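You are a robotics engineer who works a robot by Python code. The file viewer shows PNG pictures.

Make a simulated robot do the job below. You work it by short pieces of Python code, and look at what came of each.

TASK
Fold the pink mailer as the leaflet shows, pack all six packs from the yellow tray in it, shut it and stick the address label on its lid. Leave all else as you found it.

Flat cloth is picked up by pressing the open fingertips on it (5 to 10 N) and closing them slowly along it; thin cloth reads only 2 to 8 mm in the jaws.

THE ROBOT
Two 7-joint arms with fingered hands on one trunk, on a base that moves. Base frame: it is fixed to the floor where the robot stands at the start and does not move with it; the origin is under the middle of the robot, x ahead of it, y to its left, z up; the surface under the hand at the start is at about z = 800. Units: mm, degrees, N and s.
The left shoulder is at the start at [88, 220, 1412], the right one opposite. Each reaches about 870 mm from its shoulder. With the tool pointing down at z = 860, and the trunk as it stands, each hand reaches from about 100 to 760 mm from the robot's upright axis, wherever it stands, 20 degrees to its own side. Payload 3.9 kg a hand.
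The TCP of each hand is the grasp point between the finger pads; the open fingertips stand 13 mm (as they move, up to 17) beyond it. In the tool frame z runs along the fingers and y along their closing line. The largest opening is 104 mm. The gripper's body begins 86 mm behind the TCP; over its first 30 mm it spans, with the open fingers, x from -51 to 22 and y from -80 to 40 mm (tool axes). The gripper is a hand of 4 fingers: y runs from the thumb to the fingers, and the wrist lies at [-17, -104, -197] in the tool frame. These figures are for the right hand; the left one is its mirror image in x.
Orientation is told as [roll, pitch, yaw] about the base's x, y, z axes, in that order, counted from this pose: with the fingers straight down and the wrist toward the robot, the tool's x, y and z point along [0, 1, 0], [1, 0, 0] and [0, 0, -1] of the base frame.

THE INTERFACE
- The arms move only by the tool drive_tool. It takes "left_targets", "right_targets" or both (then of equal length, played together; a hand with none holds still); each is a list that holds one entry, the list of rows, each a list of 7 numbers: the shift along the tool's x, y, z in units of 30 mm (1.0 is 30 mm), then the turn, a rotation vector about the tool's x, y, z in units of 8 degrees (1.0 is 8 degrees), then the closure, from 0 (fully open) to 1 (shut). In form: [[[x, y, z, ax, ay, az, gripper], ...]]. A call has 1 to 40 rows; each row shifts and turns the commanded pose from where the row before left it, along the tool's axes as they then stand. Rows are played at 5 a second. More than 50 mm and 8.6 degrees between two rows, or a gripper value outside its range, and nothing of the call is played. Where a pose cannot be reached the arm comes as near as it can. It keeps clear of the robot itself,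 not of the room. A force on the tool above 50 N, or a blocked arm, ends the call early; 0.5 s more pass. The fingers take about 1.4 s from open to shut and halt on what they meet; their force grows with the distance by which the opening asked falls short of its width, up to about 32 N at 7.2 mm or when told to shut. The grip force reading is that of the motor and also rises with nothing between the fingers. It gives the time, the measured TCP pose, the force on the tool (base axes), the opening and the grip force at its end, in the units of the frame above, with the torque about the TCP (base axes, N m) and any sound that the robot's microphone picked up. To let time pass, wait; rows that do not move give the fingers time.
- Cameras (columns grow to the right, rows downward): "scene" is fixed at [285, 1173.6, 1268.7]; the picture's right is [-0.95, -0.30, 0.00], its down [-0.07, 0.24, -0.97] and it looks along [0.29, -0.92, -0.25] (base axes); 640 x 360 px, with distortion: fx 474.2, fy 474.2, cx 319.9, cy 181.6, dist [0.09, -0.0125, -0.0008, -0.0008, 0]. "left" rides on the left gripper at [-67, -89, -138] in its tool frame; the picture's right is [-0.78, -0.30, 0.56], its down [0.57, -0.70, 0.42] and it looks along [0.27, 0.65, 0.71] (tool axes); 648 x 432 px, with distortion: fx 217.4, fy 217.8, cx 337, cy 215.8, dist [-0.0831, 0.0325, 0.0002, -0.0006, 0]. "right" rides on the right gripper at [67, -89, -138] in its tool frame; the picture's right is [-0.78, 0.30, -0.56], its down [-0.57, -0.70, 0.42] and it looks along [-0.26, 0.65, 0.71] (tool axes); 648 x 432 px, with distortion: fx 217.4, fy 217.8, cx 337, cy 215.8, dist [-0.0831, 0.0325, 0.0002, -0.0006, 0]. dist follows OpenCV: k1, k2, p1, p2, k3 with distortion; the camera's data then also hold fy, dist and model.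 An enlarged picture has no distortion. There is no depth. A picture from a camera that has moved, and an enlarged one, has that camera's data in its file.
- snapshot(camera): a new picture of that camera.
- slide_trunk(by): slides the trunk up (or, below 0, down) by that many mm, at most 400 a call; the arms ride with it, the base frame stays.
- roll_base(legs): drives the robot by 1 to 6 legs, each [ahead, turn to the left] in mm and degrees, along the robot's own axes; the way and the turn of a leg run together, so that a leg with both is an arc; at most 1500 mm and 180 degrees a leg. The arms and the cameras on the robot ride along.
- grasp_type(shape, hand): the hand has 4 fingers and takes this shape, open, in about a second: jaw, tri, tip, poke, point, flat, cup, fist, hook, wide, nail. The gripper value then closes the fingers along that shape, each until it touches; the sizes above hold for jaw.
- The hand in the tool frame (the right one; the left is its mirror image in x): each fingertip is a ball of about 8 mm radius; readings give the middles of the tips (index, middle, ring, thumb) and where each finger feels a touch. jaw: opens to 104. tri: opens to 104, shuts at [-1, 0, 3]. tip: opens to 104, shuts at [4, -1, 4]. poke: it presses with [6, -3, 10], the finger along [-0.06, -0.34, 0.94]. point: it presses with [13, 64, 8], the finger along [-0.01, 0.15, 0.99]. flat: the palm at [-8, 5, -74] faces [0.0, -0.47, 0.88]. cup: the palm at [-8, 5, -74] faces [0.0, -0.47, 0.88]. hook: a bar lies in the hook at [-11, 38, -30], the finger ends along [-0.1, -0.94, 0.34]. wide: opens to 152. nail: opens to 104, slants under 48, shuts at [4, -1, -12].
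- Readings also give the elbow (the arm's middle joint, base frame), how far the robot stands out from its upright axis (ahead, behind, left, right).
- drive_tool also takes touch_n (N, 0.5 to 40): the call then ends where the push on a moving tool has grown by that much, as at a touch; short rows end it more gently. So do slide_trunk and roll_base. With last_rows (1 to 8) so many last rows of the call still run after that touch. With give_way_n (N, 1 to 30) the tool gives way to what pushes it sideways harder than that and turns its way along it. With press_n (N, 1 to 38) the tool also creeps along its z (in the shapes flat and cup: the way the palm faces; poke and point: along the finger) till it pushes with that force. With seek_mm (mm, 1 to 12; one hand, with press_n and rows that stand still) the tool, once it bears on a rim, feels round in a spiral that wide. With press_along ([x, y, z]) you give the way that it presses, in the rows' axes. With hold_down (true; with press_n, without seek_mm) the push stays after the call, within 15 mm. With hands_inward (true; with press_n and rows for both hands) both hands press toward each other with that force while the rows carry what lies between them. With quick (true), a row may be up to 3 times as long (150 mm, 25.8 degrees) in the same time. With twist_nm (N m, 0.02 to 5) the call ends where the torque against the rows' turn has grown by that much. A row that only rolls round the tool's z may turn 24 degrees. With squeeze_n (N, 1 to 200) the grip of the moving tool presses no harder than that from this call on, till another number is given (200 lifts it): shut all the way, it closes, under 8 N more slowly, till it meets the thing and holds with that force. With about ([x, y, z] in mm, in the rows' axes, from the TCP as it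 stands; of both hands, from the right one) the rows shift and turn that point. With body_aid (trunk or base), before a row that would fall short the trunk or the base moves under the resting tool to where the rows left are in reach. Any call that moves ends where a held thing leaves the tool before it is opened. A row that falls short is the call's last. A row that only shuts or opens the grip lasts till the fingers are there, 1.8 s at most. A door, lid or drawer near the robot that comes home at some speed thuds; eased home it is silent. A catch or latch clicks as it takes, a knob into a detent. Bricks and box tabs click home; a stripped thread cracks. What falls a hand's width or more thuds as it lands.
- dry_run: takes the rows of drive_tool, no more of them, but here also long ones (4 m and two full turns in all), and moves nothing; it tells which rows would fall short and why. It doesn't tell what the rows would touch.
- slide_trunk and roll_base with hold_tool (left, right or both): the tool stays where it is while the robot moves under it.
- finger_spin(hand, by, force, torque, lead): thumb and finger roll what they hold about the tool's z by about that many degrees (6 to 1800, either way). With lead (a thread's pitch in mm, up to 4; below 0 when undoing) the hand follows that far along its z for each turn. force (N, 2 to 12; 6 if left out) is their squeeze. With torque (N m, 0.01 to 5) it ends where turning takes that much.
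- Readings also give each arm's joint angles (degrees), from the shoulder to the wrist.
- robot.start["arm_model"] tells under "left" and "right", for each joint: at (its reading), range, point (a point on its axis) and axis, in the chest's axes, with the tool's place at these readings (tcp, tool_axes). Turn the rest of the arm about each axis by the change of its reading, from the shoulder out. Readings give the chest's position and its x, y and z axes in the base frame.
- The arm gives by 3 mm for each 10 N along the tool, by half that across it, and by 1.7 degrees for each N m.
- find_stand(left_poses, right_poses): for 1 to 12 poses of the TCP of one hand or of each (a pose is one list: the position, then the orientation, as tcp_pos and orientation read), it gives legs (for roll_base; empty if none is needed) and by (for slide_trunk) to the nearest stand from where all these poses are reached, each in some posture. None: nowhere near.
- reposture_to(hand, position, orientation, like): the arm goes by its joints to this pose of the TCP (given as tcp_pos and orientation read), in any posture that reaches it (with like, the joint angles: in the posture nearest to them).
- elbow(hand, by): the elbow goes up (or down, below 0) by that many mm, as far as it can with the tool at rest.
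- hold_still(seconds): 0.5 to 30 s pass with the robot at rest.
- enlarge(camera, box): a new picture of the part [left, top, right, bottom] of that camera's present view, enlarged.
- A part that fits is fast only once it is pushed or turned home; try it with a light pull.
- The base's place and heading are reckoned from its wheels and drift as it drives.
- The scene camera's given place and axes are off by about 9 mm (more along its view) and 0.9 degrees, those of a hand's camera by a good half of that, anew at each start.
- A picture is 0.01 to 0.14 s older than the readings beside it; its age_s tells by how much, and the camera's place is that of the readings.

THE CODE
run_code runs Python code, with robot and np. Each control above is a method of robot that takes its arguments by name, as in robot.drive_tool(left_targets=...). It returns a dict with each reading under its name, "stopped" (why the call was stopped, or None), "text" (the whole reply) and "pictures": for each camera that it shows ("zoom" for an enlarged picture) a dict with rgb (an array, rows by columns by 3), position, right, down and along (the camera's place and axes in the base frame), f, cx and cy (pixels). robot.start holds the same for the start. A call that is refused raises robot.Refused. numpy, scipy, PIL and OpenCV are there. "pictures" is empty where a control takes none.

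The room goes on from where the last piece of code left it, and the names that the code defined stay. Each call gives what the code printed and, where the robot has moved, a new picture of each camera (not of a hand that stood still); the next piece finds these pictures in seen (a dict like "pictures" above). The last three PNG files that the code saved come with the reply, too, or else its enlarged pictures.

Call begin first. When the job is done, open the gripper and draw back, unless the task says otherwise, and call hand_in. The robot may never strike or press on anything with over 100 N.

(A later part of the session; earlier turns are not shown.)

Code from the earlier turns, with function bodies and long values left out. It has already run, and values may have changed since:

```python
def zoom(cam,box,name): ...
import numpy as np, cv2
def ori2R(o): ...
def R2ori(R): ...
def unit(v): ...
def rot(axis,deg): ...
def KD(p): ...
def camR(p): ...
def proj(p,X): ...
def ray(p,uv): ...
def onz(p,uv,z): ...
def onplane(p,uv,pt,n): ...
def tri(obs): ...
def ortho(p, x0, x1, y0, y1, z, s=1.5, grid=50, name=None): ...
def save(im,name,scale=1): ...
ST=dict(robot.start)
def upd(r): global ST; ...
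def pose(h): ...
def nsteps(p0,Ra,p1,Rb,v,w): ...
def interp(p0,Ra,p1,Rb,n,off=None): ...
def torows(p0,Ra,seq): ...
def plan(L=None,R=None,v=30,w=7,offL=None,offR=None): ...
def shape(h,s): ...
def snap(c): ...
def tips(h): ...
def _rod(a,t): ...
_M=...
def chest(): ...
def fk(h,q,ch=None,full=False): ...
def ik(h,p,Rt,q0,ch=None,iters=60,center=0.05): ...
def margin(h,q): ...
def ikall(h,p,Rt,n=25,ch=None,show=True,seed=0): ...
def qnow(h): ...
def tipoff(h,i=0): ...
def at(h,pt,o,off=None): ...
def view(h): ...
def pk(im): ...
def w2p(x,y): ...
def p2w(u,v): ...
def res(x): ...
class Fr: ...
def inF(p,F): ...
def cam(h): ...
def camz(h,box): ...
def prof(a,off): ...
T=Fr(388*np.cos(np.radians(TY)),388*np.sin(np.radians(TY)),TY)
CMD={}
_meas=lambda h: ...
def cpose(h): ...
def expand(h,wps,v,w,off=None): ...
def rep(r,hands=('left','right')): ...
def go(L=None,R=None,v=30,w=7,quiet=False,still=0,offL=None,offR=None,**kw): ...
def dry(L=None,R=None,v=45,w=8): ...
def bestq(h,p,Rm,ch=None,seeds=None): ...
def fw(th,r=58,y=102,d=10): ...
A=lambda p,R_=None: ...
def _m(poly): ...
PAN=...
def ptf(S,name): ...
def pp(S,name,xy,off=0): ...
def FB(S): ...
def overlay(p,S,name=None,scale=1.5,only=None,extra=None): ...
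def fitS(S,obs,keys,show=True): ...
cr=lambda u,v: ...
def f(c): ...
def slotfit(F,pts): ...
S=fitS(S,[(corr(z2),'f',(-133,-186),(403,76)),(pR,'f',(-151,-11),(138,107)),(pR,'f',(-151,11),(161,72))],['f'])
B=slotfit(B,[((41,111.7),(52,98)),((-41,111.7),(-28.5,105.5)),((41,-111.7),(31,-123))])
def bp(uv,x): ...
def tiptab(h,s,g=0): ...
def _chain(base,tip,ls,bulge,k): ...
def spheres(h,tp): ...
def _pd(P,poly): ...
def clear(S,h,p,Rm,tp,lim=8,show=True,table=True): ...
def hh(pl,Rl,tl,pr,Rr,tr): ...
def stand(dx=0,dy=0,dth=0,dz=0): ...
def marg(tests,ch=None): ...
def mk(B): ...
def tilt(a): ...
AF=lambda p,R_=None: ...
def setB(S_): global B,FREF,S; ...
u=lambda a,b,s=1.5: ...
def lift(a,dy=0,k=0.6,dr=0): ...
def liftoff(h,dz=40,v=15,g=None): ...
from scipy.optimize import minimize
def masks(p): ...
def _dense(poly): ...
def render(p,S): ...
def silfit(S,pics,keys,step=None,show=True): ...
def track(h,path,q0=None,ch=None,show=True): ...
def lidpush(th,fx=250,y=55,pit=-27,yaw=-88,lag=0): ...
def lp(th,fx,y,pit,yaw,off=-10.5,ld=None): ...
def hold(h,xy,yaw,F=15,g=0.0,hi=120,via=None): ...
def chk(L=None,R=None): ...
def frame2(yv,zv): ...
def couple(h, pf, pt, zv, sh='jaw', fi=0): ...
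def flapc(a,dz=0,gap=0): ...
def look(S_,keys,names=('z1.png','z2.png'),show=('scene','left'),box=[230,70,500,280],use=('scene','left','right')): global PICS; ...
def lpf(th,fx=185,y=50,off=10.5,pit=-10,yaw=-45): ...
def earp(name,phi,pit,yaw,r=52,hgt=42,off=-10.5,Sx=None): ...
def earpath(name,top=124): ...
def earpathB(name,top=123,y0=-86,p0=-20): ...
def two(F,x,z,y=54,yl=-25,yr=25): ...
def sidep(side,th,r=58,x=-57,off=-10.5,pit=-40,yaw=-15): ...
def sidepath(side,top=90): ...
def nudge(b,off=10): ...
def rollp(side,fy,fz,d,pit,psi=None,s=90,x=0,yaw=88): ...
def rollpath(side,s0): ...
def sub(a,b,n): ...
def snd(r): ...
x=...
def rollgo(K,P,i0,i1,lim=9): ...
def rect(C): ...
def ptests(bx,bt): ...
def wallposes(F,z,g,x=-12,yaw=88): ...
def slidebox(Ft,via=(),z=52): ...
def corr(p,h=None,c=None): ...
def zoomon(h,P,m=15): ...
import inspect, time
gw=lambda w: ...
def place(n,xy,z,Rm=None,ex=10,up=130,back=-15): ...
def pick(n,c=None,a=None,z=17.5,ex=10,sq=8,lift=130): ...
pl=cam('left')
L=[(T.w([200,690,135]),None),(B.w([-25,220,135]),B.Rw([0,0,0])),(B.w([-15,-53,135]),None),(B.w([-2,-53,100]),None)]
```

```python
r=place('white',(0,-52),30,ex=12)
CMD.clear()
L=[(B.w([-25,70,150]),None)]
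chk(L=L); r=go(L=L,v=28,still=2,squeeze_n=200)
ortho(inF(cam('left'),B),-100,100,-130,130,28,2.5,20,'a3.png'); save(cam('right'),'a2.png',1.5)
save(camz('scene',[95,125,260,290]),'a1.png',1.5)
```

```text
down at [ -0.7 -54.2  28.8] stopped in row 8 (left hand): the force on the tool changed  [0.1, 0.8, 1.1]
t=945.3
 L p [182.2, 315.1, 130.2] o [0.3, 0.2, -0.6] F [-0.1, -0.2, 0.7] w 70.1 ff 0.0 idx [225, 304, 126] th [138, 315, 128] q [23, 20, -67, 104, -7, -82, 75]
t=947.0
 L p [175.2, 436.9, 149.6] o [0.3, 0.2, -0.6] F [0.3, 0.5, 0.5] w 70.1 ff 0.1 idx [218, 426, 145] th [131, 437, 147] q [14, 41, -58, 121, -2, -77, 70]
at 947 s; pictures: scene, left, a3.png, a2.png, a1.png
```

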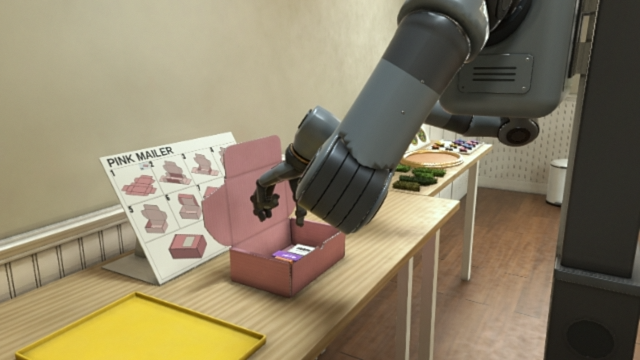

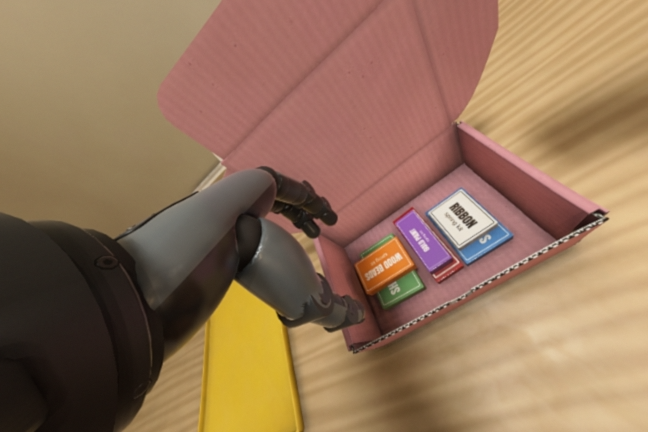

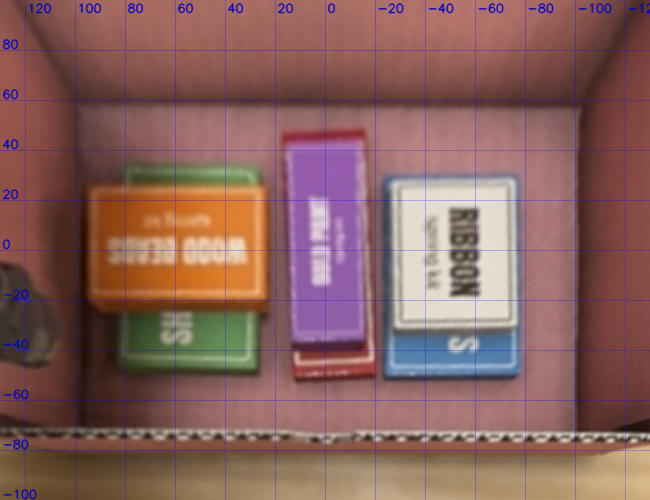

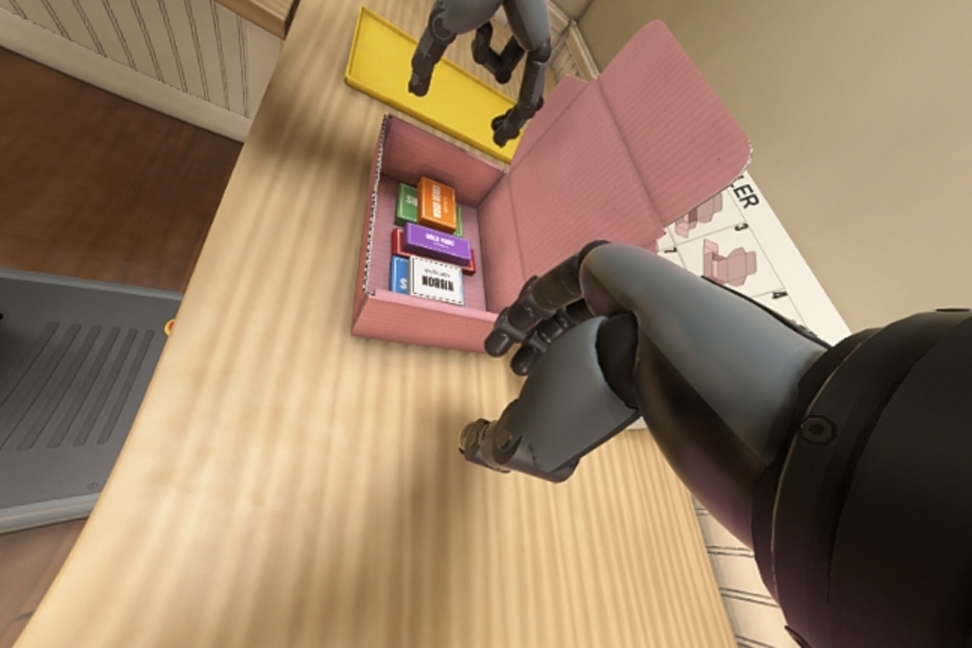

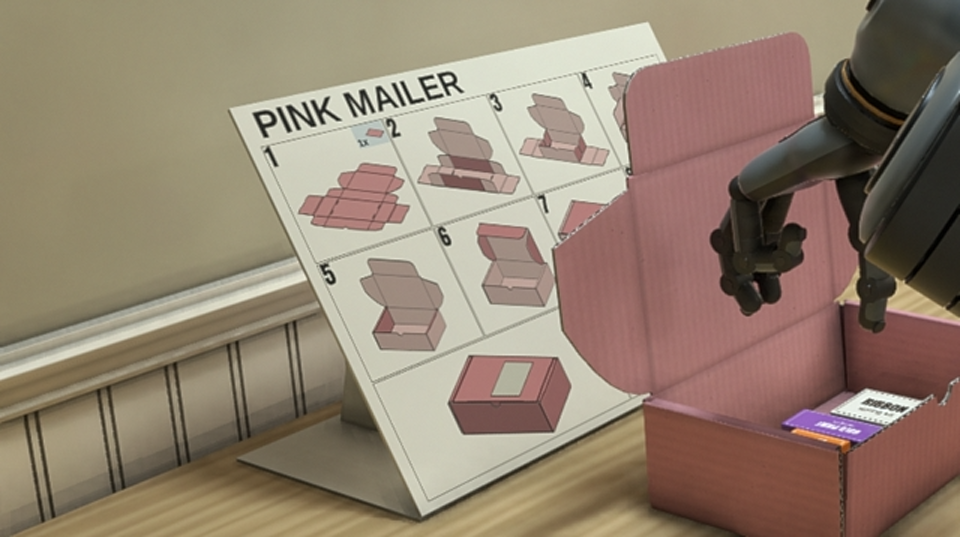

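```python
print(_M['left']['rng'].tolist())
S=look(S,['x','y','yaw','b','lid'],show=('scene','left')); setB(S); print(B)
def RB(z,y):
    z=unit(z); y=np.array(y,float); y=unit(y-z*(y@z)); return B.R@np.c_[np.cross(y,z),y,z]
Su=dict(S,b=90,lid=0)
tpL=tiptab('left','point')
for zv,yv in [((0.45,-0.89,0),(0.89,0.45,0)),((0.6,-0.8,-0.05),(0.8,0.6,0.2)),((0.75,-0.66,-0.05),(0.66,0.75,0.3))]:
    Rl=RB(zv,yv); p,_=at('left',B.w(pp(Su,'lid',(266,10),10)),Rl,tpL[0])
    q=bestq('left',p,Rl); print(zv,None if q is None else (np.round(q),margin('left',q)))
    clear(dict(Su,tuck=100),'left',p,Rl,tpL,lim=20)
tpR=tiptab('right','tip',0.1)
for o in ([0,0,30],[0,-15,30],[0,-10,50]):
    Rr=B.Rw(o); out=[]
    for tau in (0,30,60,100):
        p2,_=at('right',B.w(pp(dict(Su,tuck=tau),'tuck',(355,0),-10)),Rr,tpR[0]); q=bestq('right',p2,Rr)
        out.append((None if q is None else int(margin('right',q)),hh(p,Rl,tpL,p2,Rr,tpR)[0],clear(dict(Su,tuck=tau),'right',p2,Rr,tpR,lim=5,show=False)))
    print(o,out)
```

```text
[[-66.0, 170.0], [-23.0, 147.0], [-147.0, 147.0], [2.0, 144.0], [-164.0, 164.0], [-115.0, 115.0], [-172.0, 172.0]]
{'x': 651.4, 'y': 232.1, 'yaw': -12.7, 'b': 87.4, 'lid': -1.5}
Fr(651.4,232.1,-12.70)
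(0.45, -0.89, 0) (array([-16.,  13., -36., 104.,  50.,   9.,  43.]), np.float64(36.39966602325885))
    {'lid': (0, 'idxT'), 'tuck': (6, 'th2')}
(0.6, -0.8, -0.05) (array([-14.,  10., -40.,  99.,  57.,  23.,  23.]), np.float64(33.4042528566833))
    {'lid': (0, 'idxT'), 'tuck': (12, 'thT')}
(0.75, -0.66, -0.05) (array([ -9.,   8., -45.,  93.,  66.,  40.,   9.]), np.float64(31.273044260004355))
    {'lid': (0, 'idxT'), 'tuck': (13, 'idx0')}
[0, 0, 30] [(21, 74, {'tuck': (0, 'idxT')}), (16, 70, {'tuck': (0, 'idxT')}), (14, 54, {'tuck': (0, 'idxT')}), (16, 18, {'tuck': (0, 'idxT')})]
[0, -15, 30] [(19, 72, {'tuck': (-1, 'idx2')}), (15, 70, {'tuck': (0, 'idxT')}), (13, 54, {'tuck': (0, 'idxT')}), (16, 18, {'tuck': (0, 'idxT')})]
[0, -10, 50] [(23, 74, {'tuck': (0, 'idx2')}), (17, 70, {'tuck': (0, 'idxT')}), (15, 54, {'tuck': (0, 'idxT')}), (16, 18, {'tuck': (0, 'idxT')})]
at 947 s; pictures: z1.png, z2.png
```

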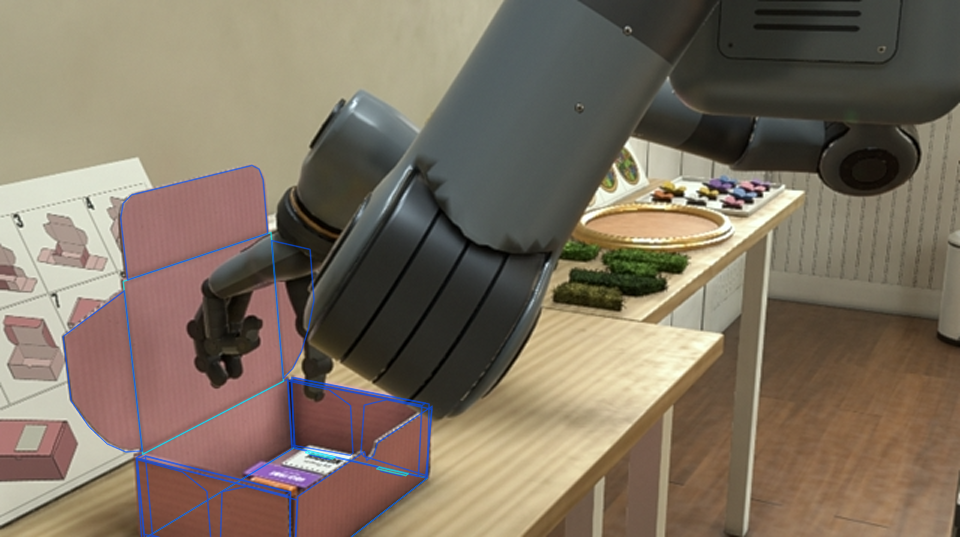

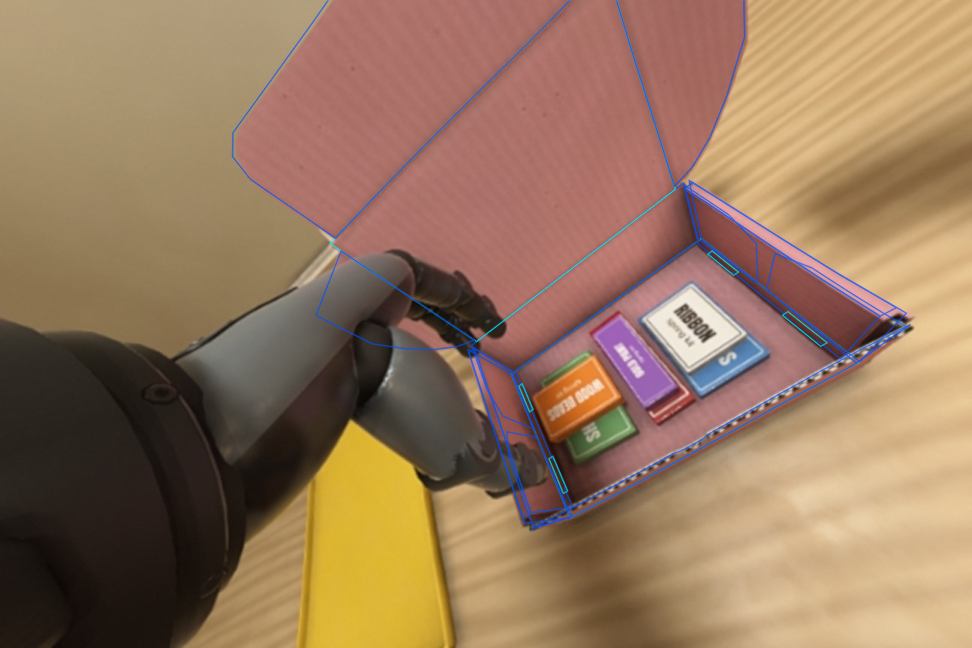

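```python
CMD.clear()
shape('left','point'); shape('right','tip'); CMD.clear()
Rl=RB((0.6,-0.8,-0.05),(0.8,0.6,0.2))
tpL=np.array(ST['left_fingertips']); print(np.round(tpL,1).tolist())
Su=dict(S,b=90,lid=0)
pb=pp(Su,'lid',(266,8),10); print(pb)
p1,_=at('left',B.w(pb+[-45,20,0]),Rl,tpL[0]); p2,_=at('left',B.w(pb),Rl,tpL[0])
L=[(B.w([-45,80,185]),None,0.0),(p1,Rl),(p2,Rl)]
for s in plan(L=L)['left'][::2]: clear(S,'left',s[0],s[1],tpL,lim=15)
Rr=B.Rw([0,-3,30]); tpR=tiptab('right','tip',0.15)
pt0=pp(S,'tuck',(354,-8),-20); print(pt0)
R_=[(B.w([-10,-190,335]),Rr,0.15),(at('right',B.w([pt0[0],pt0[1],330]),Rr,tpR[0])[0],Rr),(at('right',B.w(pt0),Rr,tpR[0])[0],Rr)]
for s in plan(R=R_)['right'][::2]: clear(S,'right',s[0],s[1],tpR,lim=15)
chk(L=L,R=R_)
r=go(L=L[:2],v=25,w=8,still=1,quiet=True); CMD.clear()
r=go(L=[(p2,Rl)],v=12,still=1)
r=go(R=R_[:2],v=30,w=8,still=1,quiet=True); CMD.pop('right',None)
r=go(R=R_[2:],v=12,still=1)
S2=look(S,['b','lid'],show=('scene','left'))
```

```text
[[-12.8, 61.7, -0.7], [10.5, -6.7, -56.3], [30.1, -9.6, -61.1], [-18.5, 29.9, -25.9]]
[ 66.    8.  191.5]
    {}
    {}
    {}
    {}
    {}
    {}
    {}
    {}
    {'lid': (12, 'idxT')}
[113.79987828  -8.         277.49003219]
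    {}
    {}
    {}
    {}
    {}
    {}
    {'tuck': (12, 'idxT')}
t=954.9
 L p [17.9, -27.0, 166.6] o [-87.1, -11.2, 36.5] F [0.9, 0.7, 0.0] w 96.0 ff 0.0 idx [66, 7, 191] th [24, 8, 192] q [-20, -4, -32, 92, 16, 20, 52]
t=960.0
 R p [72.4, -42.8, 278.4] o [0.0, -3.0, 30.0] F [0.1, -0.2, 0.3] w 91.3 ff 0.0 idx [111, -8, 276] th [27, -69, 272] q [24, 21, -34, 116, 20, -81, 21]
  !! right off by 2.6 mm 0.0 deg [-2.5  0.7  0.5]
{'b': 86.4, 'lid': 0.4}
at 960 s; pictures: scene, right, left, z1.png, z2.png
```

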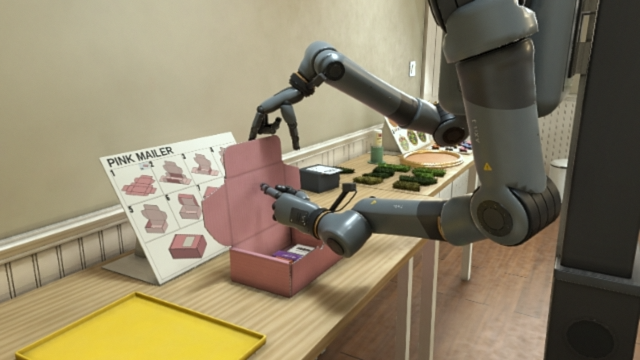

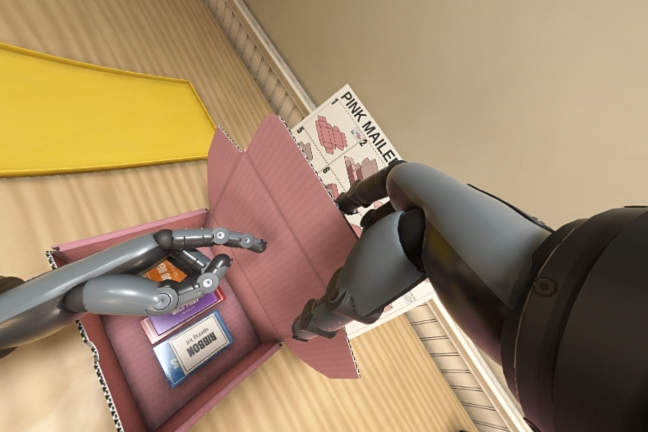

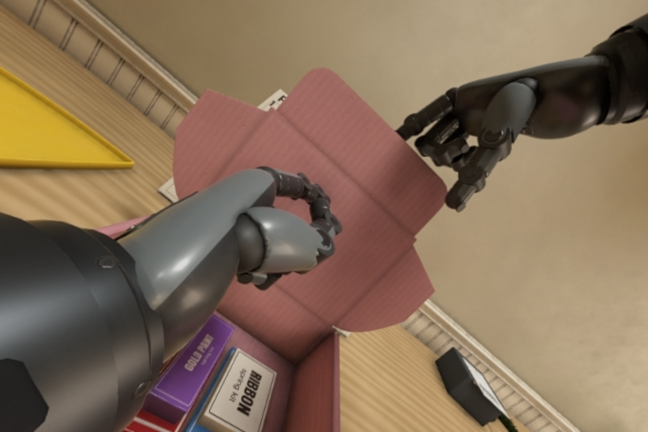

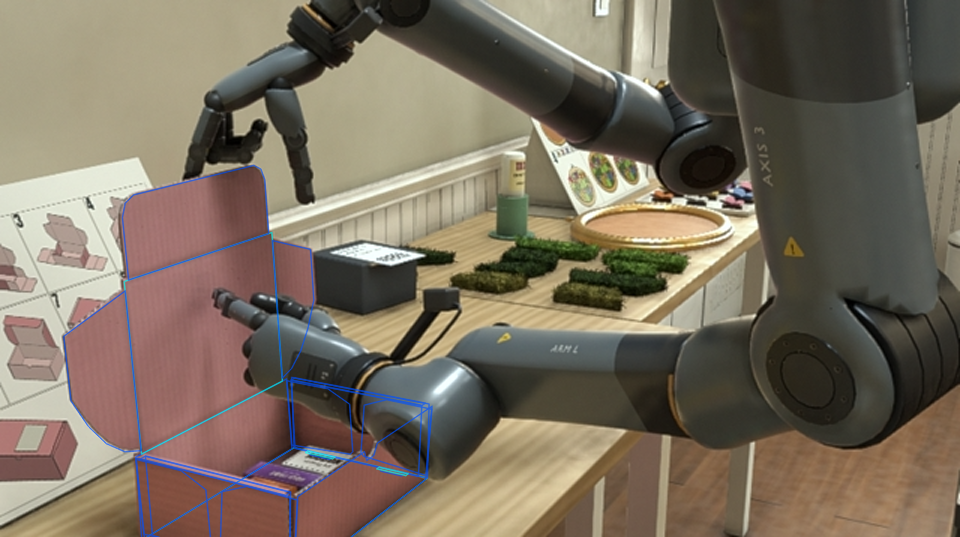

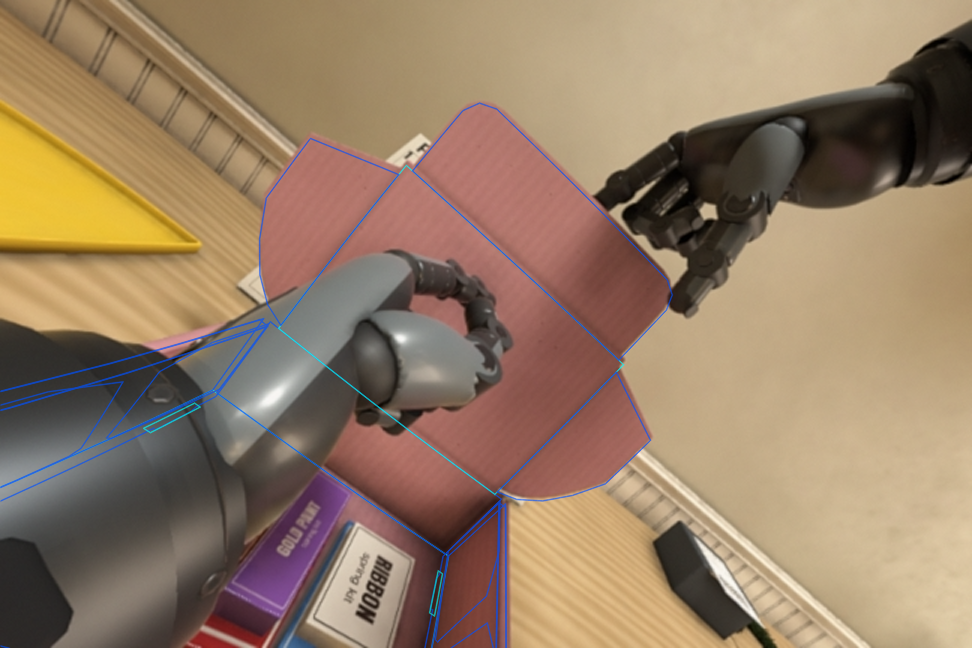

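```python
tpR=np.array(ST['right_fingertips'])
def tk(tau,d=54,off=-10): return at('right',B.w(pp(dict(Su,tuck=tau),'tuck',(300+d,-8),off)),Rr,tpR[0])
CMD.pop('right',None)
for tau in (0,12,24,36):
    r=go(R=[tk(tau)],L=[(None,None)],v=5,still=2,quiet=True)
    print(tau,np.round(np.array(r['right_ft_force'])@B.R,1),np.round(np.array(r['left_ft_force'])@B.R,1),np.round(B.l(tips('right')[0]),1),np.round(B.l(tips('left')[0]),1),r['stopped'])
S2=look(dict(Su,tuck=30),['x','y','yaw','b','lid','tuck'],show=('scene','left'))
```

```text
0 [0.2 0.6 0.7] [-1.1 -0.  -0.6] [ 88.3  -8.9 281.4] [ 65.8   7.2 191.3] None
12 [2.2 0.5 0.2] [-2.8 -0.6 -0.6] [ 76.3  -9.2 283.1] [ 65.6   8.  191.7] None
24 [ 2.1  0.4 -0.3] [-3.   0.4 -0.8] [ 65.6  -7.3 281.4] [ 65.4   7.7 191.3] None
36 [3.9 1.2 1.3] [-4.6 -1.5 -2. ] [ 54.2  -9.1 276.7] [ 65.1   7.1 190.8] None
{'x': 672.0, 'y': 230.0, 'yaw': -16.1, 'b': 93.6, 'lid': 3.7, 'tuck': 19.4}
at 966 s; pictures: scene, right, left, z1.png, z2.png
```

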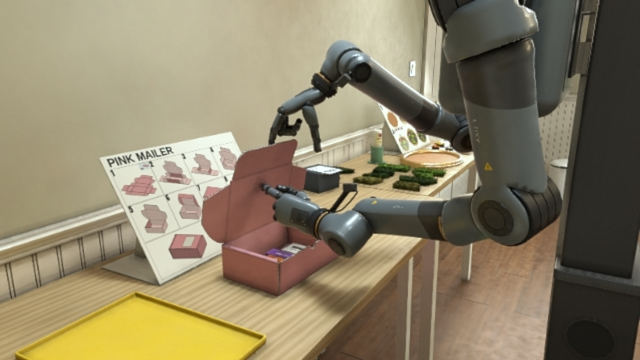

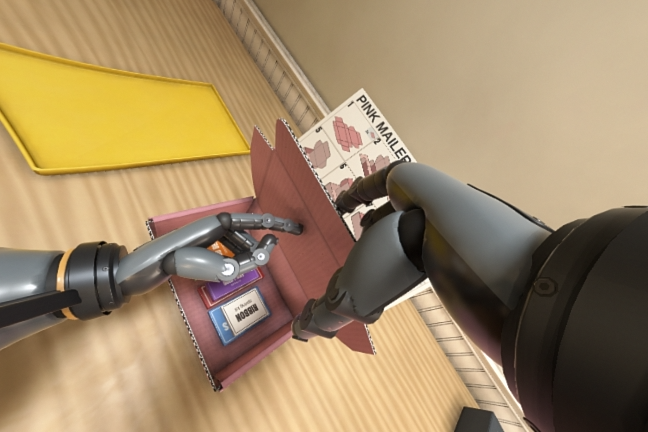

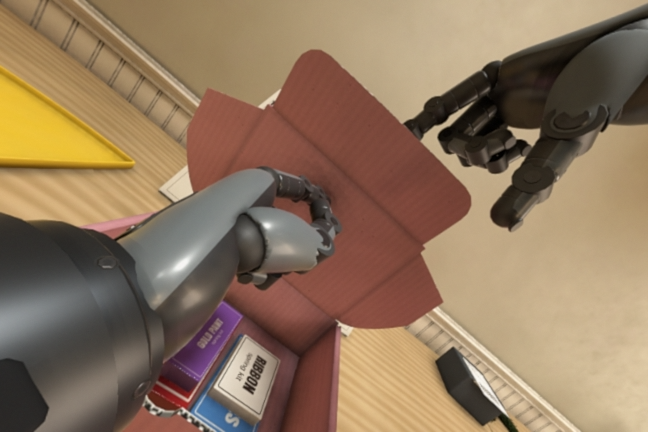

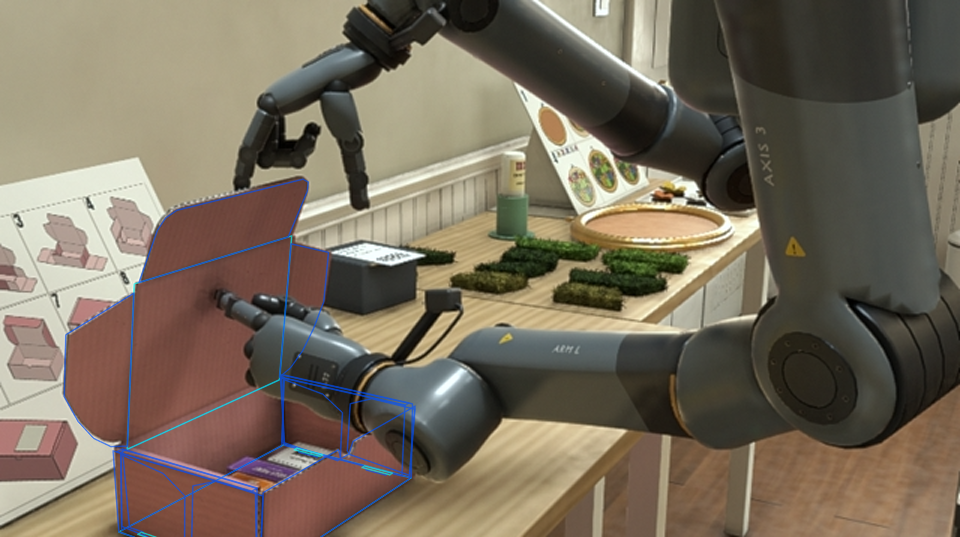

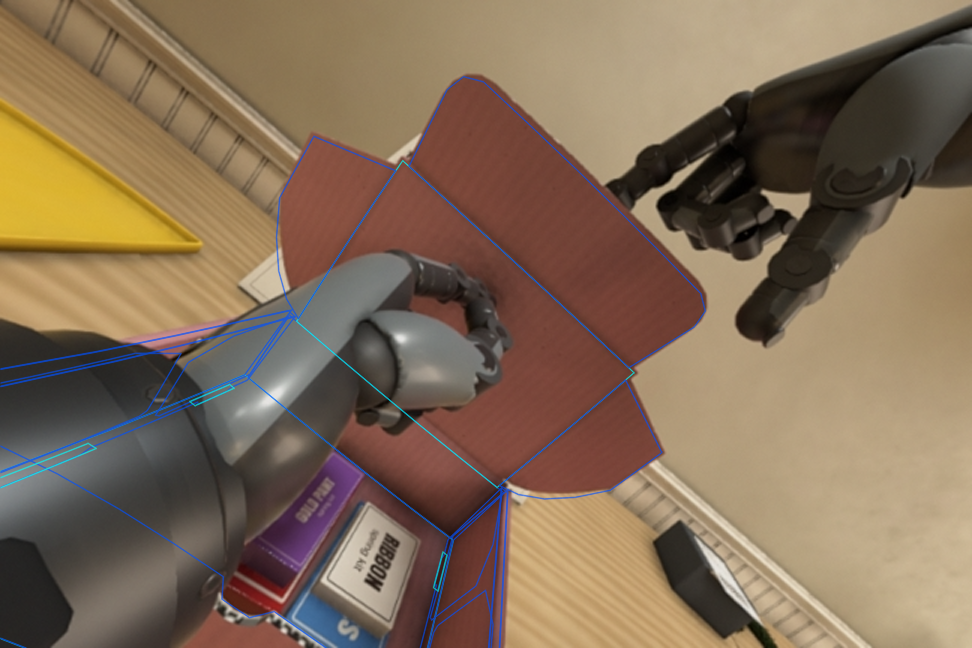

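```python
setB(S2); Su=dict(S2); print(B,np.round(T.l(B.o)))
print(np.round(B.l(tips('right')[0]),1),np.round(pp(Su,'tuck',(354,-8),-10),1),np.round(B.l(tips('left')[0]),1),np.round(pp(Su,'lid',(266,8),10),1))
for tau in (30,42,54):
    r=go(R=[tk(tau,d=55)],L=[(None,None)],v=5,still=2,quiet=True)
    print(tau,np.round(np.array(r['right_ft_force'])@B.R,1),np.round(np.array(r['left_ft_force'])@B.R,1),np.round(B.l(tips('right')[0]),1),np.round(B.l(tips('left')[0]),1),r['stopped'])
S2=look(dict(Su,tuck=54),['x','y','yaw','b','lid','tuck'],show=('scene','left'))
```

```text
Fr(672.0,230.0,-16.13) [220. 368.   0.]
[ 34.3  -9.6 276.7] [ 36.9  -8.  276.9] [ 44.2   7.2 190.8] [ 46.6   8.  189.1]
30 [2.9 1.4 1.2] [-4.7 -0.8 -1.3] [ 28.  -10.5 276. ] [ 43.8   9.3 190.8] None
42 [4.  1.4 2.2] [-4.6 -1.4 -1.5] [ 18.8  -9.4 270.7] [ 44.8  10.1 190.9] None
54 [3.  0.9 3. ] [-3.5 -0.7 -1.1] [  8.5  -9.4 262.1] [ 44.4   9.7 189.7] None
{'x': 710.7, 'y': 204.1, 'yaw': -30.6, 'b': 93.0, 'lid': 12.6, 'tuck': 37.0}
at 969 s; pictures: scene, right, left, z1.png, z2.png
```

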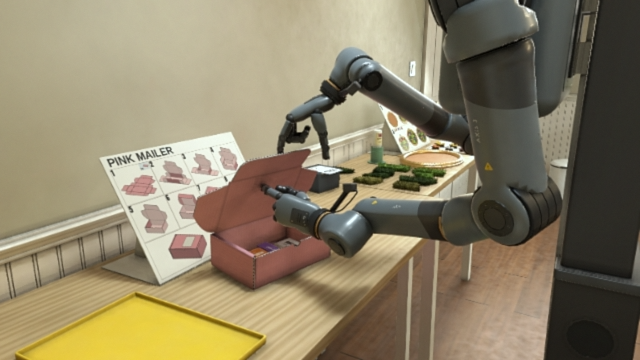

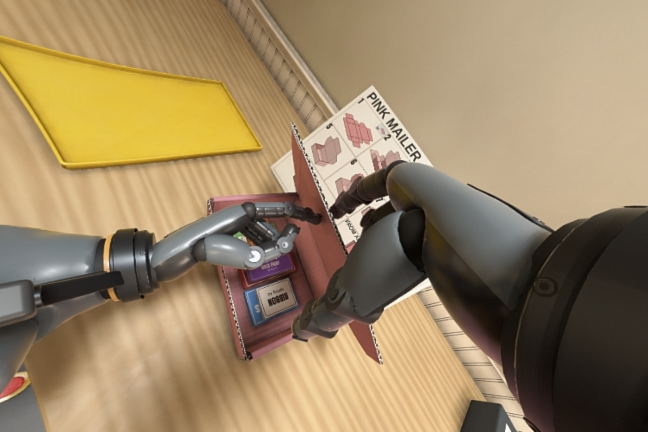

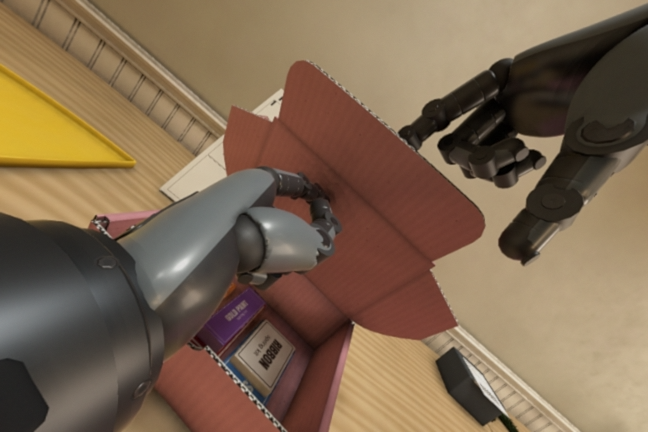

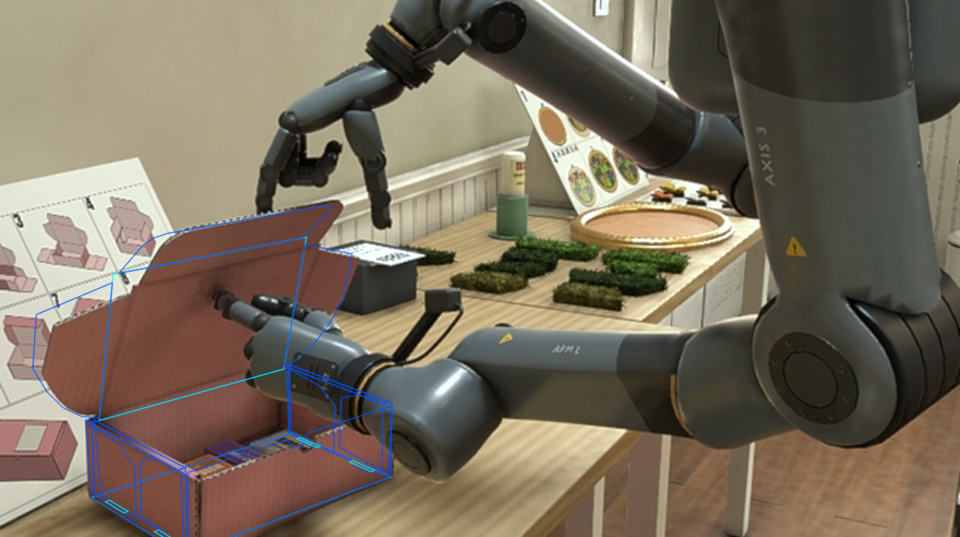

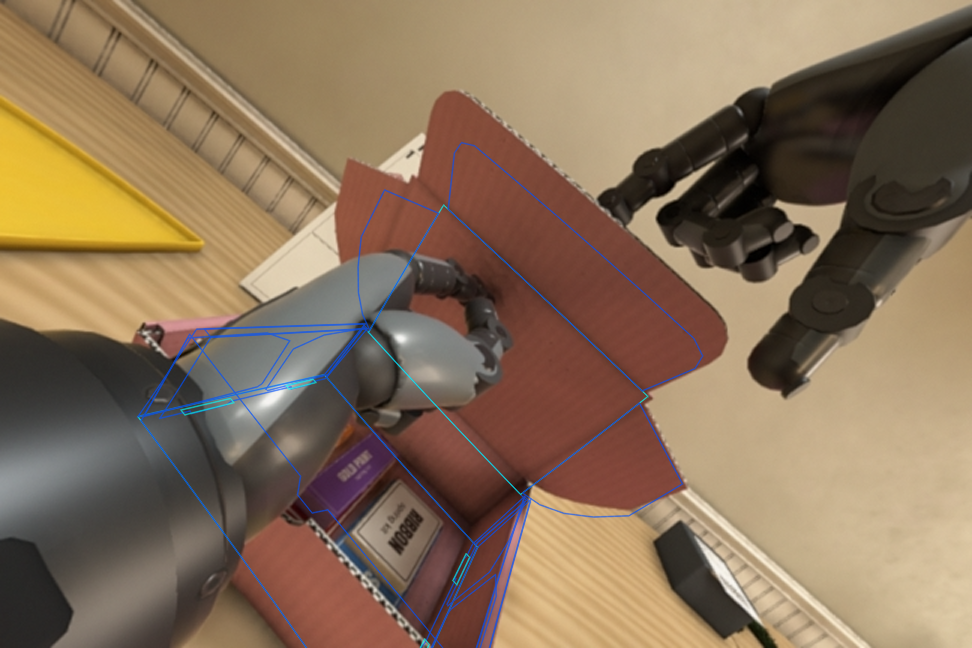

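```python
p,Rm=pose('right'); CMD.clear()
r=go(R=[(p+B.R@[10,0,14],None),(p+B.R@[25,0,40],None),(p+B.R@[30,0,75],None)],v=6,still=2)
pl_,Rm=pose('left'); r=go(L=[(pl_+B.R@[-50,25,15],None)],v=12,still=2)
S2=look(dict(S2,lid=5,b=88,tuck=10,yaw=-27),['x','y','yaw','b','lid','tuck'],show=('scene','right'),box=[170,100,440,310]); print(np.round(T.l(FB(S2).o)))
```

```text
t=972.7
 R p [4.3, -46.1, 336.6] o [0.2, -3.1, 33.4] F [0.1, -0.3, -0.1] w 86.7 ff 0.0 idx [41, -9, 336] th [-40, -75, 331] q [24, 21, -33, 128, 21, -94, 25]
t=974.3
 L p [-48.3, -3.6, 182.2] o [-87.0, -11.1, 39.9] F [0.1, -0.1, -0.2] w 95.9 ff 0.1 idx [-4, 34, 207] th [-45, 32, 207] q [-29, 3, -35, 103, 18, 20, 50]
{'x': 707.3, 'y': 213.9, 'yaw': -26.7, 'b': 88.4, 'lid': 6.1, 'tuck': 5.2}
[257. 360.   0.]
at 974 s; pictures: scene, right, left, z1.png, z2.png
```

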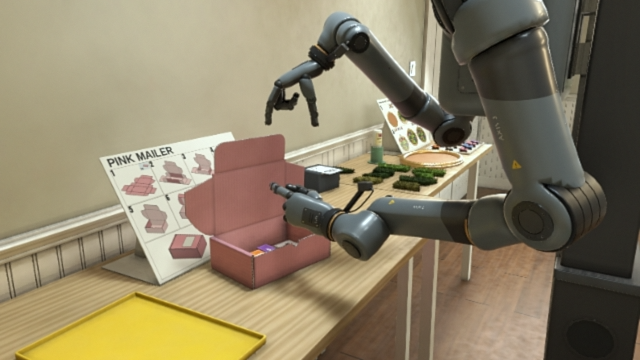

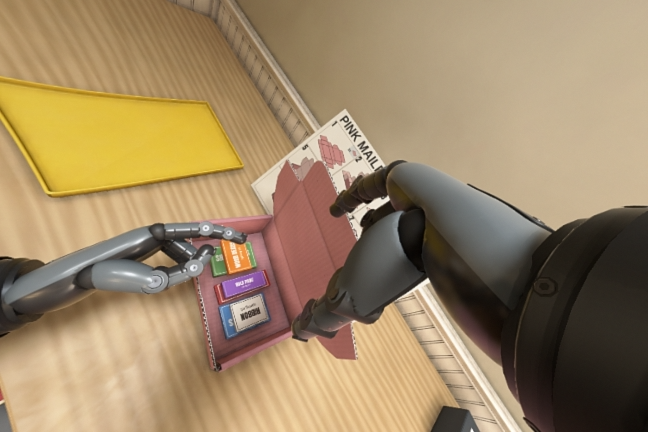

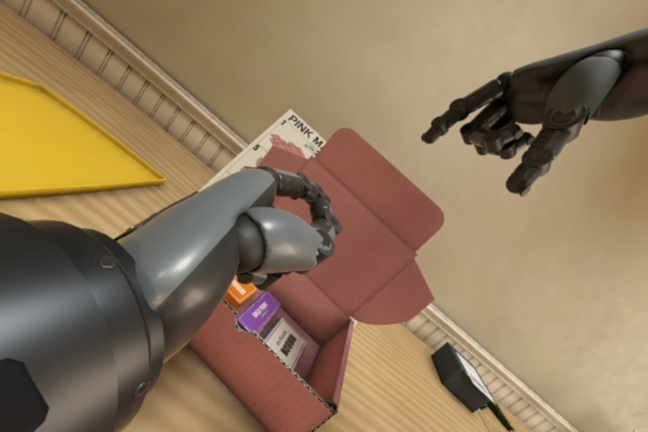

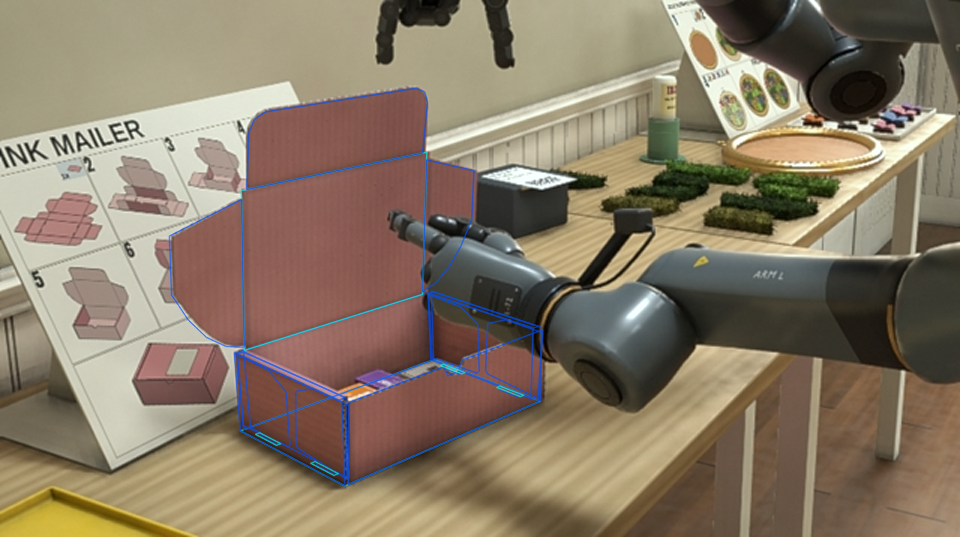

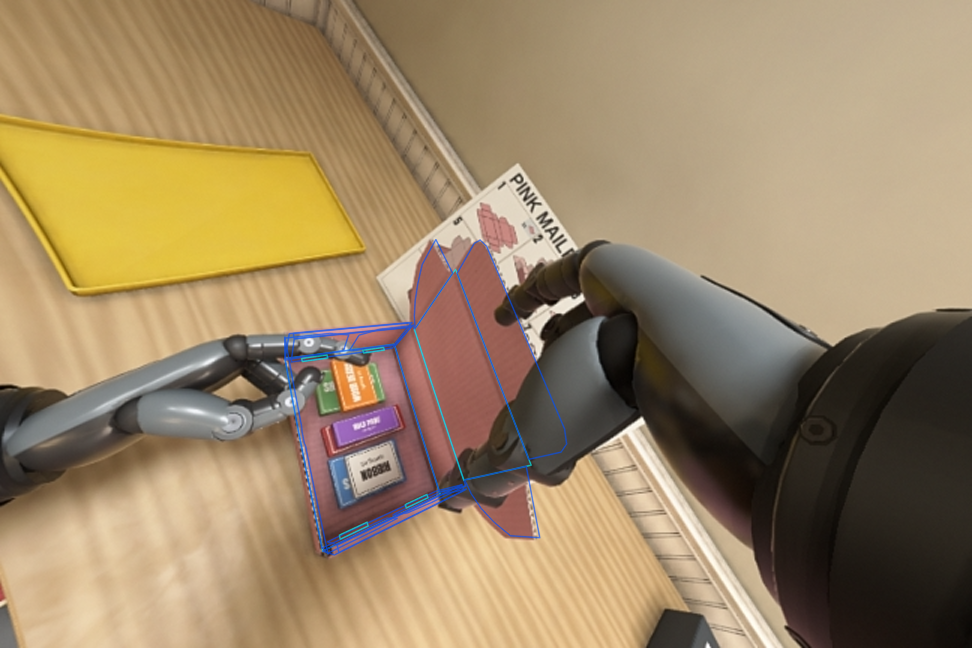

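```python
setB(S2)
Ft=Fr(*T.w([190,353,0])[:2],T.yaw)
St=dict(S,x=Ft.o[0],y=Ft.o[1],yaw=Ft.yaw,b=89,lid=3,tuck=0)
def clr2(S_,h,p,Rm,tp,skip=('idxT','thT'),pans=('lid','tuck','lfL','lfR','b','f','sL','sR','brL','brR')):
    nm,C,r=spheres(h,tp); Lc=FB(S_).l(p+C@Rm.T); m=np.array([n not in skip for n in nm])
    # the last sphere before a tip may come as near as the tip does
    near=np.zeros(len(nm))
    for i,n in enumerate(nm):
        if n in skip: near[i-1]=3
    best=(1e9,None,None)
    for n in pans:
        Rp,t=ptf(S_,n); d=(_pd((Lc-t)@Rp,PAN[n][3])-r+near); d[~m]=1e9; i=d.argmin()
        if d[i]<best[0]: best=(d[i],n,nm[i])
    return best
def cpl(h,pf,pt,zv,sh='tip',fi=0):
    a=tiptab(h,sh,0); b=tiptab(h,sh,1); d=np.linalg.norm(pf-pt)
    gs=np.linspace(0,1,201); D=np.linalg.norm((a[fi]-a[3])[None]+gs[:,None]*((b[fi]-b[3])-(a[fi]-a[3]))[None],axis=1); g=float(gs[np.abs(D-d).argmin()])
    tp=tiptab(h,sh,g); Rm=frame2(pf-pt,zv)@frame2(tp[fi]-tp[3],[0,0,1]).T
    return pf-Rm@tp[fi],Rm,g
def tuckc(S_,P,tau,role,h='left',gap=0):
    sg=1 if h=='left' else -1; F=FB(S_); S2=dict(S_,tuck=tau); u_=np.clip(tau/100,0,1.2)
    a=F.w(pp(S2,'lid',(150+P['s'],sg*P['yl']),10+gap)); b=F.w(pp(S2,'tuck',(300+P['d'],sg*P['yt']),-10-gap))
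    zv=F.R@((np.array(P['z0'])*(1-u_)+np.array(P['z1'])*u_)*[1,sg,1])
    return (*(cpl(h,b,a,zv) if role=='A' else cpl(h,a,b,zv)),S2)
rs=np.random.RandomState(1); res=[]
t0=time.time()
for it in range(1500):
    role='AB'[it%2]
    P=dict(s=rs.uniform(115,136),yl=rs.uniform(60,112),d=rs.uniform(36,56),yt=rs.uniform(55,88),z0=[rs.uniform(-0.5,1),-1,rs.uniform(-1,0.3)],z1=[rs.uniform(-0.5,1.5),-1,rs.uniform(-1,0.3)])
    c=1e9; poses=[]
    for tau in (0,100,50):
        p,Rm,g,S_=tuckc(St,P,tau,role); c=min(c,clr2(S_,'left',p,Rm,tiptab('left','tip',g))[0]); poses.append((p,Rm))
        if c<2: break
    if c>=2: res.append((role,P,c,poses))
    if time.time()-t0>40: break
print(it,len(res),sum(r[0]=='A' for r in res))
def axang(p,Rm):
    w=p+Rm@[17,-104,-197]; sh=T.w([-203,574,560]); return np.degrees(np.arccos(unit(w-sh)@(Rm@[0,.6,.8])))
res.sort(key=lambda r:max(axang(*x) for x in r[3]))
for role in 'AB':
    for r_ in [x for x in res if x[0]==role][:5]:
        print(role,{k:np.round(v,2).tolist() for k,v in r_[1].items()},round(r_[2],1),[int(axang(*x)) for x in r_[3]],marg([('left',*x) for x in r_[3]]))
```

```text
1499 1 0
B {'s': 129.26, 'yl': 107.77, 'd': 36.01, 'yt': 87.23, 'z0': [0.06, -1.0, 0.27], 'z1': [0.71, -1.0, 0.08]} 2.2 [97, 28, 40] [37, 24, 34]
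at 974 s; pictures: none, as the robot has not moved
```

```python
def tuckc(S_,P,tau,h='left',gap=0,out=0):
    sg=1 if h=='left' else -1; F=FB(S_); S2=dict(S_,tuck=tau)
    a=F.w(pp(S2,'tuck',(300+P['di'],sg*(P['yi']+out)),10+gap)); b=F.w(pp(S2,'tuck',(300+P['do'],sg*(P['yo']+out)),-10-gap))
    Rt,_=ptf(S2,'tuck'); zv=F.R@Rt@np.array([P['za'],-sg,P['zn']])
    return (*cpl(h,a,b,zv),S2)
for P in [dict(di=14,do=48,yi=80,yo=80,za=0,zn=0),dict(di=14,do=48,yi=80,yo=82,za=-0.3,zn=0),dict(di=14,do=48,yi=80,yo=84,za=-0.3,zn=-0.15),dict(di=14,do=48,yi=76,yo=86,za=-0.3,zn=-0.2),dict(di=12,do=44,yi=84,yo=84,za=0,zn=-0.15),dict(di=18,do=46,yi=82,yo=82,za=0,zn=0)]:
    o=[]
    for tau in (5,50,105):
        p,Rm,g,S_=tuckc(St,P,tau); c=clr2(S_,'left',p,Rm,tiptab('left','tip',g)); q=bestq('left',p,Rm,seeds=([20,50,-50,95,30,-40,20],[30,40,-60,80,80,-50,-60],[10,30,-50,90,-15,-50,65],[30,60,-50,90,-30,-60,130],[30,60,-50,90,60,-60,100]))
        o.append((round(c[0],1),c[1],c[2],None if q is None else (np.round(q).astype(int).tolist(),int(margin('left',q)))))
    print(P,round(g,2)); [print('    ',x) for x in o]
```

```text
{'di': 14, 'do': 48, 'yi': 80, 'yo': 80, 'za': 0, 'zn': 0} 0.79
     (np.float64(3.8), 'tuck', 'th2', ([41, 50, -43, 84, 123, -83, 135], 32))
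     (np.float64(2.6), 'lfL', 'idx1', ([9, 36, -16, 110, 80, -73, 113], 33))
     (np.float64(-11.7), 'lfL', 'idx0', ([21, 64, -65, 109, 49, 13, 110], 35))
{'di': 14, 'do': 48, 'yi': 80, 'yo': 82, 'za': -0.3, 'zn': 0} 0.79
     (np.float64(2.1), 'tuck', 'th2', ([36, 54, -41, 93, 121, -73, 143], 29))
     (np.float64(2.1), 'tuck', 'th2', ([3, 30, -12, 113, 77, -70, 114], 31))
     (np.float64(-11.1), 'lfL', 'idx0', ([25, 61, -73, 102, 46, 26, 119], 42))
{'di': 14, 'do': 48, 'yi': 80, 'yo': 84, 'za': -0.3, 'zn': -0.15} 0.79
     (np.float64(0.8), 'tuck', 'th2', ([33, 59, -41, 100, 120, -63, 149], 23))
     (np.float64(0.8), 'tuck', 'th2', ([25, 67, -62, 99, -31, 27, -112], 44))
     (np.float64(-10.7), 'lid', 'idx2', ([27, 58, -77, 95, 44, 37, 125], 47))
{'di': 14, 'do': 48, 'yi': 76, 'yo': 86, 'za': -0.3, 'zn': -0.2} 0.78
     (np.float64(-0.6), 'tuck', 'th2', ([29, 57, -51, 85, -44, 58, -56], 57))
     (np.float64(-0.6), 'tuck', 'th2', ([14, 56, -48, 93, -35, 37, -113], 51))
     (np.float64(-10.2), 'lfL', 'idx0', ([37, 55, -89, 86, 42, 50, 134], 38))
{'di': 12, 'do': 44, 'yi': 84, 'yo': 84, 'za': 0, 'zn': -0.15} 0.81
     (np.float64(3.1), 'tuck', 'th2', ([40, 54, -44, 90, 122, -76, 143], 29))
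     (np.float64(3.1), 'tuck', 'th2', ([4, 31, -13, 113, 75, -72, 117], 31))
     (np.float64(-11.9), 'lfL', 'idx0', ([21, 62, -68, 106, 50, 20, 115], 38))
{'di': 18, 'do': 46, 'yi': 82, 'yo': 82, 'za': 0, 'zn': 0} 0.84
     (np.float64(4.6), 'tuck', 'th2', ([44, 49, -45, 80, 127, -87, 138], 28))
     (np.float64(4.6), 'tuck', 'th2', ([12, 38, -18, 109, 84, -75, 118], 35))
     (np.float64(-11.1), 'lfL', 'idx1', ([-3, 38, -22, 111, 85, -33, 60], 32))
at 974 s; pictures: none, as the robot has not moved
```

```python
def cost(x,tau):
    P=dict(di=x[0],do=x[1],yi=x[2],yo=x[3],za=x[4]/30,zn=x[5]/30)
    pen=max(0,x[1]-52)+max(0,x[2]-89)+max(0,x[3]-87)+max(0,28-(x[1]-x[0]))+max(0,12-x[0])
    p,Rm,g,S_=tuckc(St,P,tau); c=clr2(S_,'left',p,Rm,tiptab('left','tip',g),pans=('lid','tuck','lfL'))[0]
    return -min(c,5)+pen+0.002*(x[4]**2+x[5]**2)+0.02*(x[2]+x[3]-160),P,c
OPT={}
for tau in (105,80,50,5):
    x0=np.array([22,51,88,76,-15,0.]) if tau==105 else x
    s=minimize(lambda x:cost(x,tau)[0],x0,method='Nelder-Mead',options=dict(initial_simplex=np.vstack([x0,x0+4*np.eye(6)]),maxfev=400))
    x=s.x; _,P,c=cost(x,tau); OPT[tau]=P
    p,Rm,g,S_=tuckc(St,P,tau)
    print(tau,{k:round(v,2) for k,v in P.items()},round(c,1),clr2(S_,'left',p,Rm,tiptab('left','tip',g))[1:],round(g,2),np.round((Ft.R.T@Rm).T,2).tolist())
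```

```text
105 {'di': np.float64(23.33), 'do': np.float64(51.33), 'yi': np.float64(86.5), 'yo': np.float64(74.33), 'za': np.float64(-0.08), 'zn': np.float64(-0.21)} 4.6 ('tuck', 'idx2') 0.82 [[-0.42, -0.29, -0.86], [0.81, 0.31, -0.5], [0.41, -0.91, 0.1]]
80 {'di': np.float64(22.22), 'do': np.float64(51.96), 'yi': np.float64(77.99), 'yo': np.float64(74.59), 'za': np.float64(-0.03), 'zn': np.float64(-0.05)} 4.7 ('tuck', 'idx2') 0.82 [[-0.81, -0.09, -0.58], [0.57, 0.11, -0.81], [0.13, -0.99, -0.04]]
50 {'di': np.float64(21.82), 'do': np.float64(51.75), 'yi': np.float64(73.44), 'yo': np.float64(74.29), 'za': np.float64(0.03), 'zn': np.float64(0.0)} 4.7 ('tuck', 'th2') 0.82 [[-0.99, 0.02, -0.1], [0.1, 0.01, -1.0], [-0.01, -1.0, -0.01]]
5 {'di': np.float64(21.86), 'do': np.float64(51.78), 'yi': np.float64(73.29), 'yo': np.float64(74.21), 'za': np.float64(0.03), 'zn': np.float64(0.0)} 4.7 ('tuck', 'mid2') 0.82 [[-0.77, 0.02, 0.63], [-0.63, 0.01, -0.77], [-0.02, -1.0, 0.0]]
at 974 s; pictures: none, as the robot has not moved
```

```python
W=wallposes(B,125,0.62); W2=wallposes(Ft,54,1.0); W1=wallposes(B,52,0.62)
for w,S_ in ((W,S),(W1,S),(W2,St)):
    for h,x in zip(('left','right'),w):
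        print(h,np.round(FB(S_).l(x[0])),np.round(R2ori(FB(S_).R.T@x[1])),marg([(h,x[0],x[1])])); clear(S_,h,x[0],x[1],tiptab(h,'jaw',x[2]),lim=12)
```

```text
left [-12. 114. 125.] [  0.   0. -88.] [56]
    {}
right [ -12. -114.  125.] [ 0.  0. 88.] [36]
    {}
left [-12. 114.  52.] [  0.   0. -88.] [49]
    {}
right [ -12. -114.   52.] [ 0.  0. 88.] [47]
    {}
left [-12. 114.  54.] [  0.   0. -88.] [44]
    {'eFL': (-2, 'idxT'), 'eBL': (-4, 'ringT'), 'sL': (-5, 'thT'), 'brL': (8, 'th2'), 'inL': (-7, 'ringT')}
right [ -12. -114.   54.] [ 0.  0. 88.] [44]
    {'eFR': (-2, 'idxT'), 'eBR': (-4, 'ringT'), 'sR': (-5, 'thT'), 'brR': (8, 'th2'), 'inR': (-7, 'ringT')}
at 974 s; pictures: none, as the robot has not moved
```

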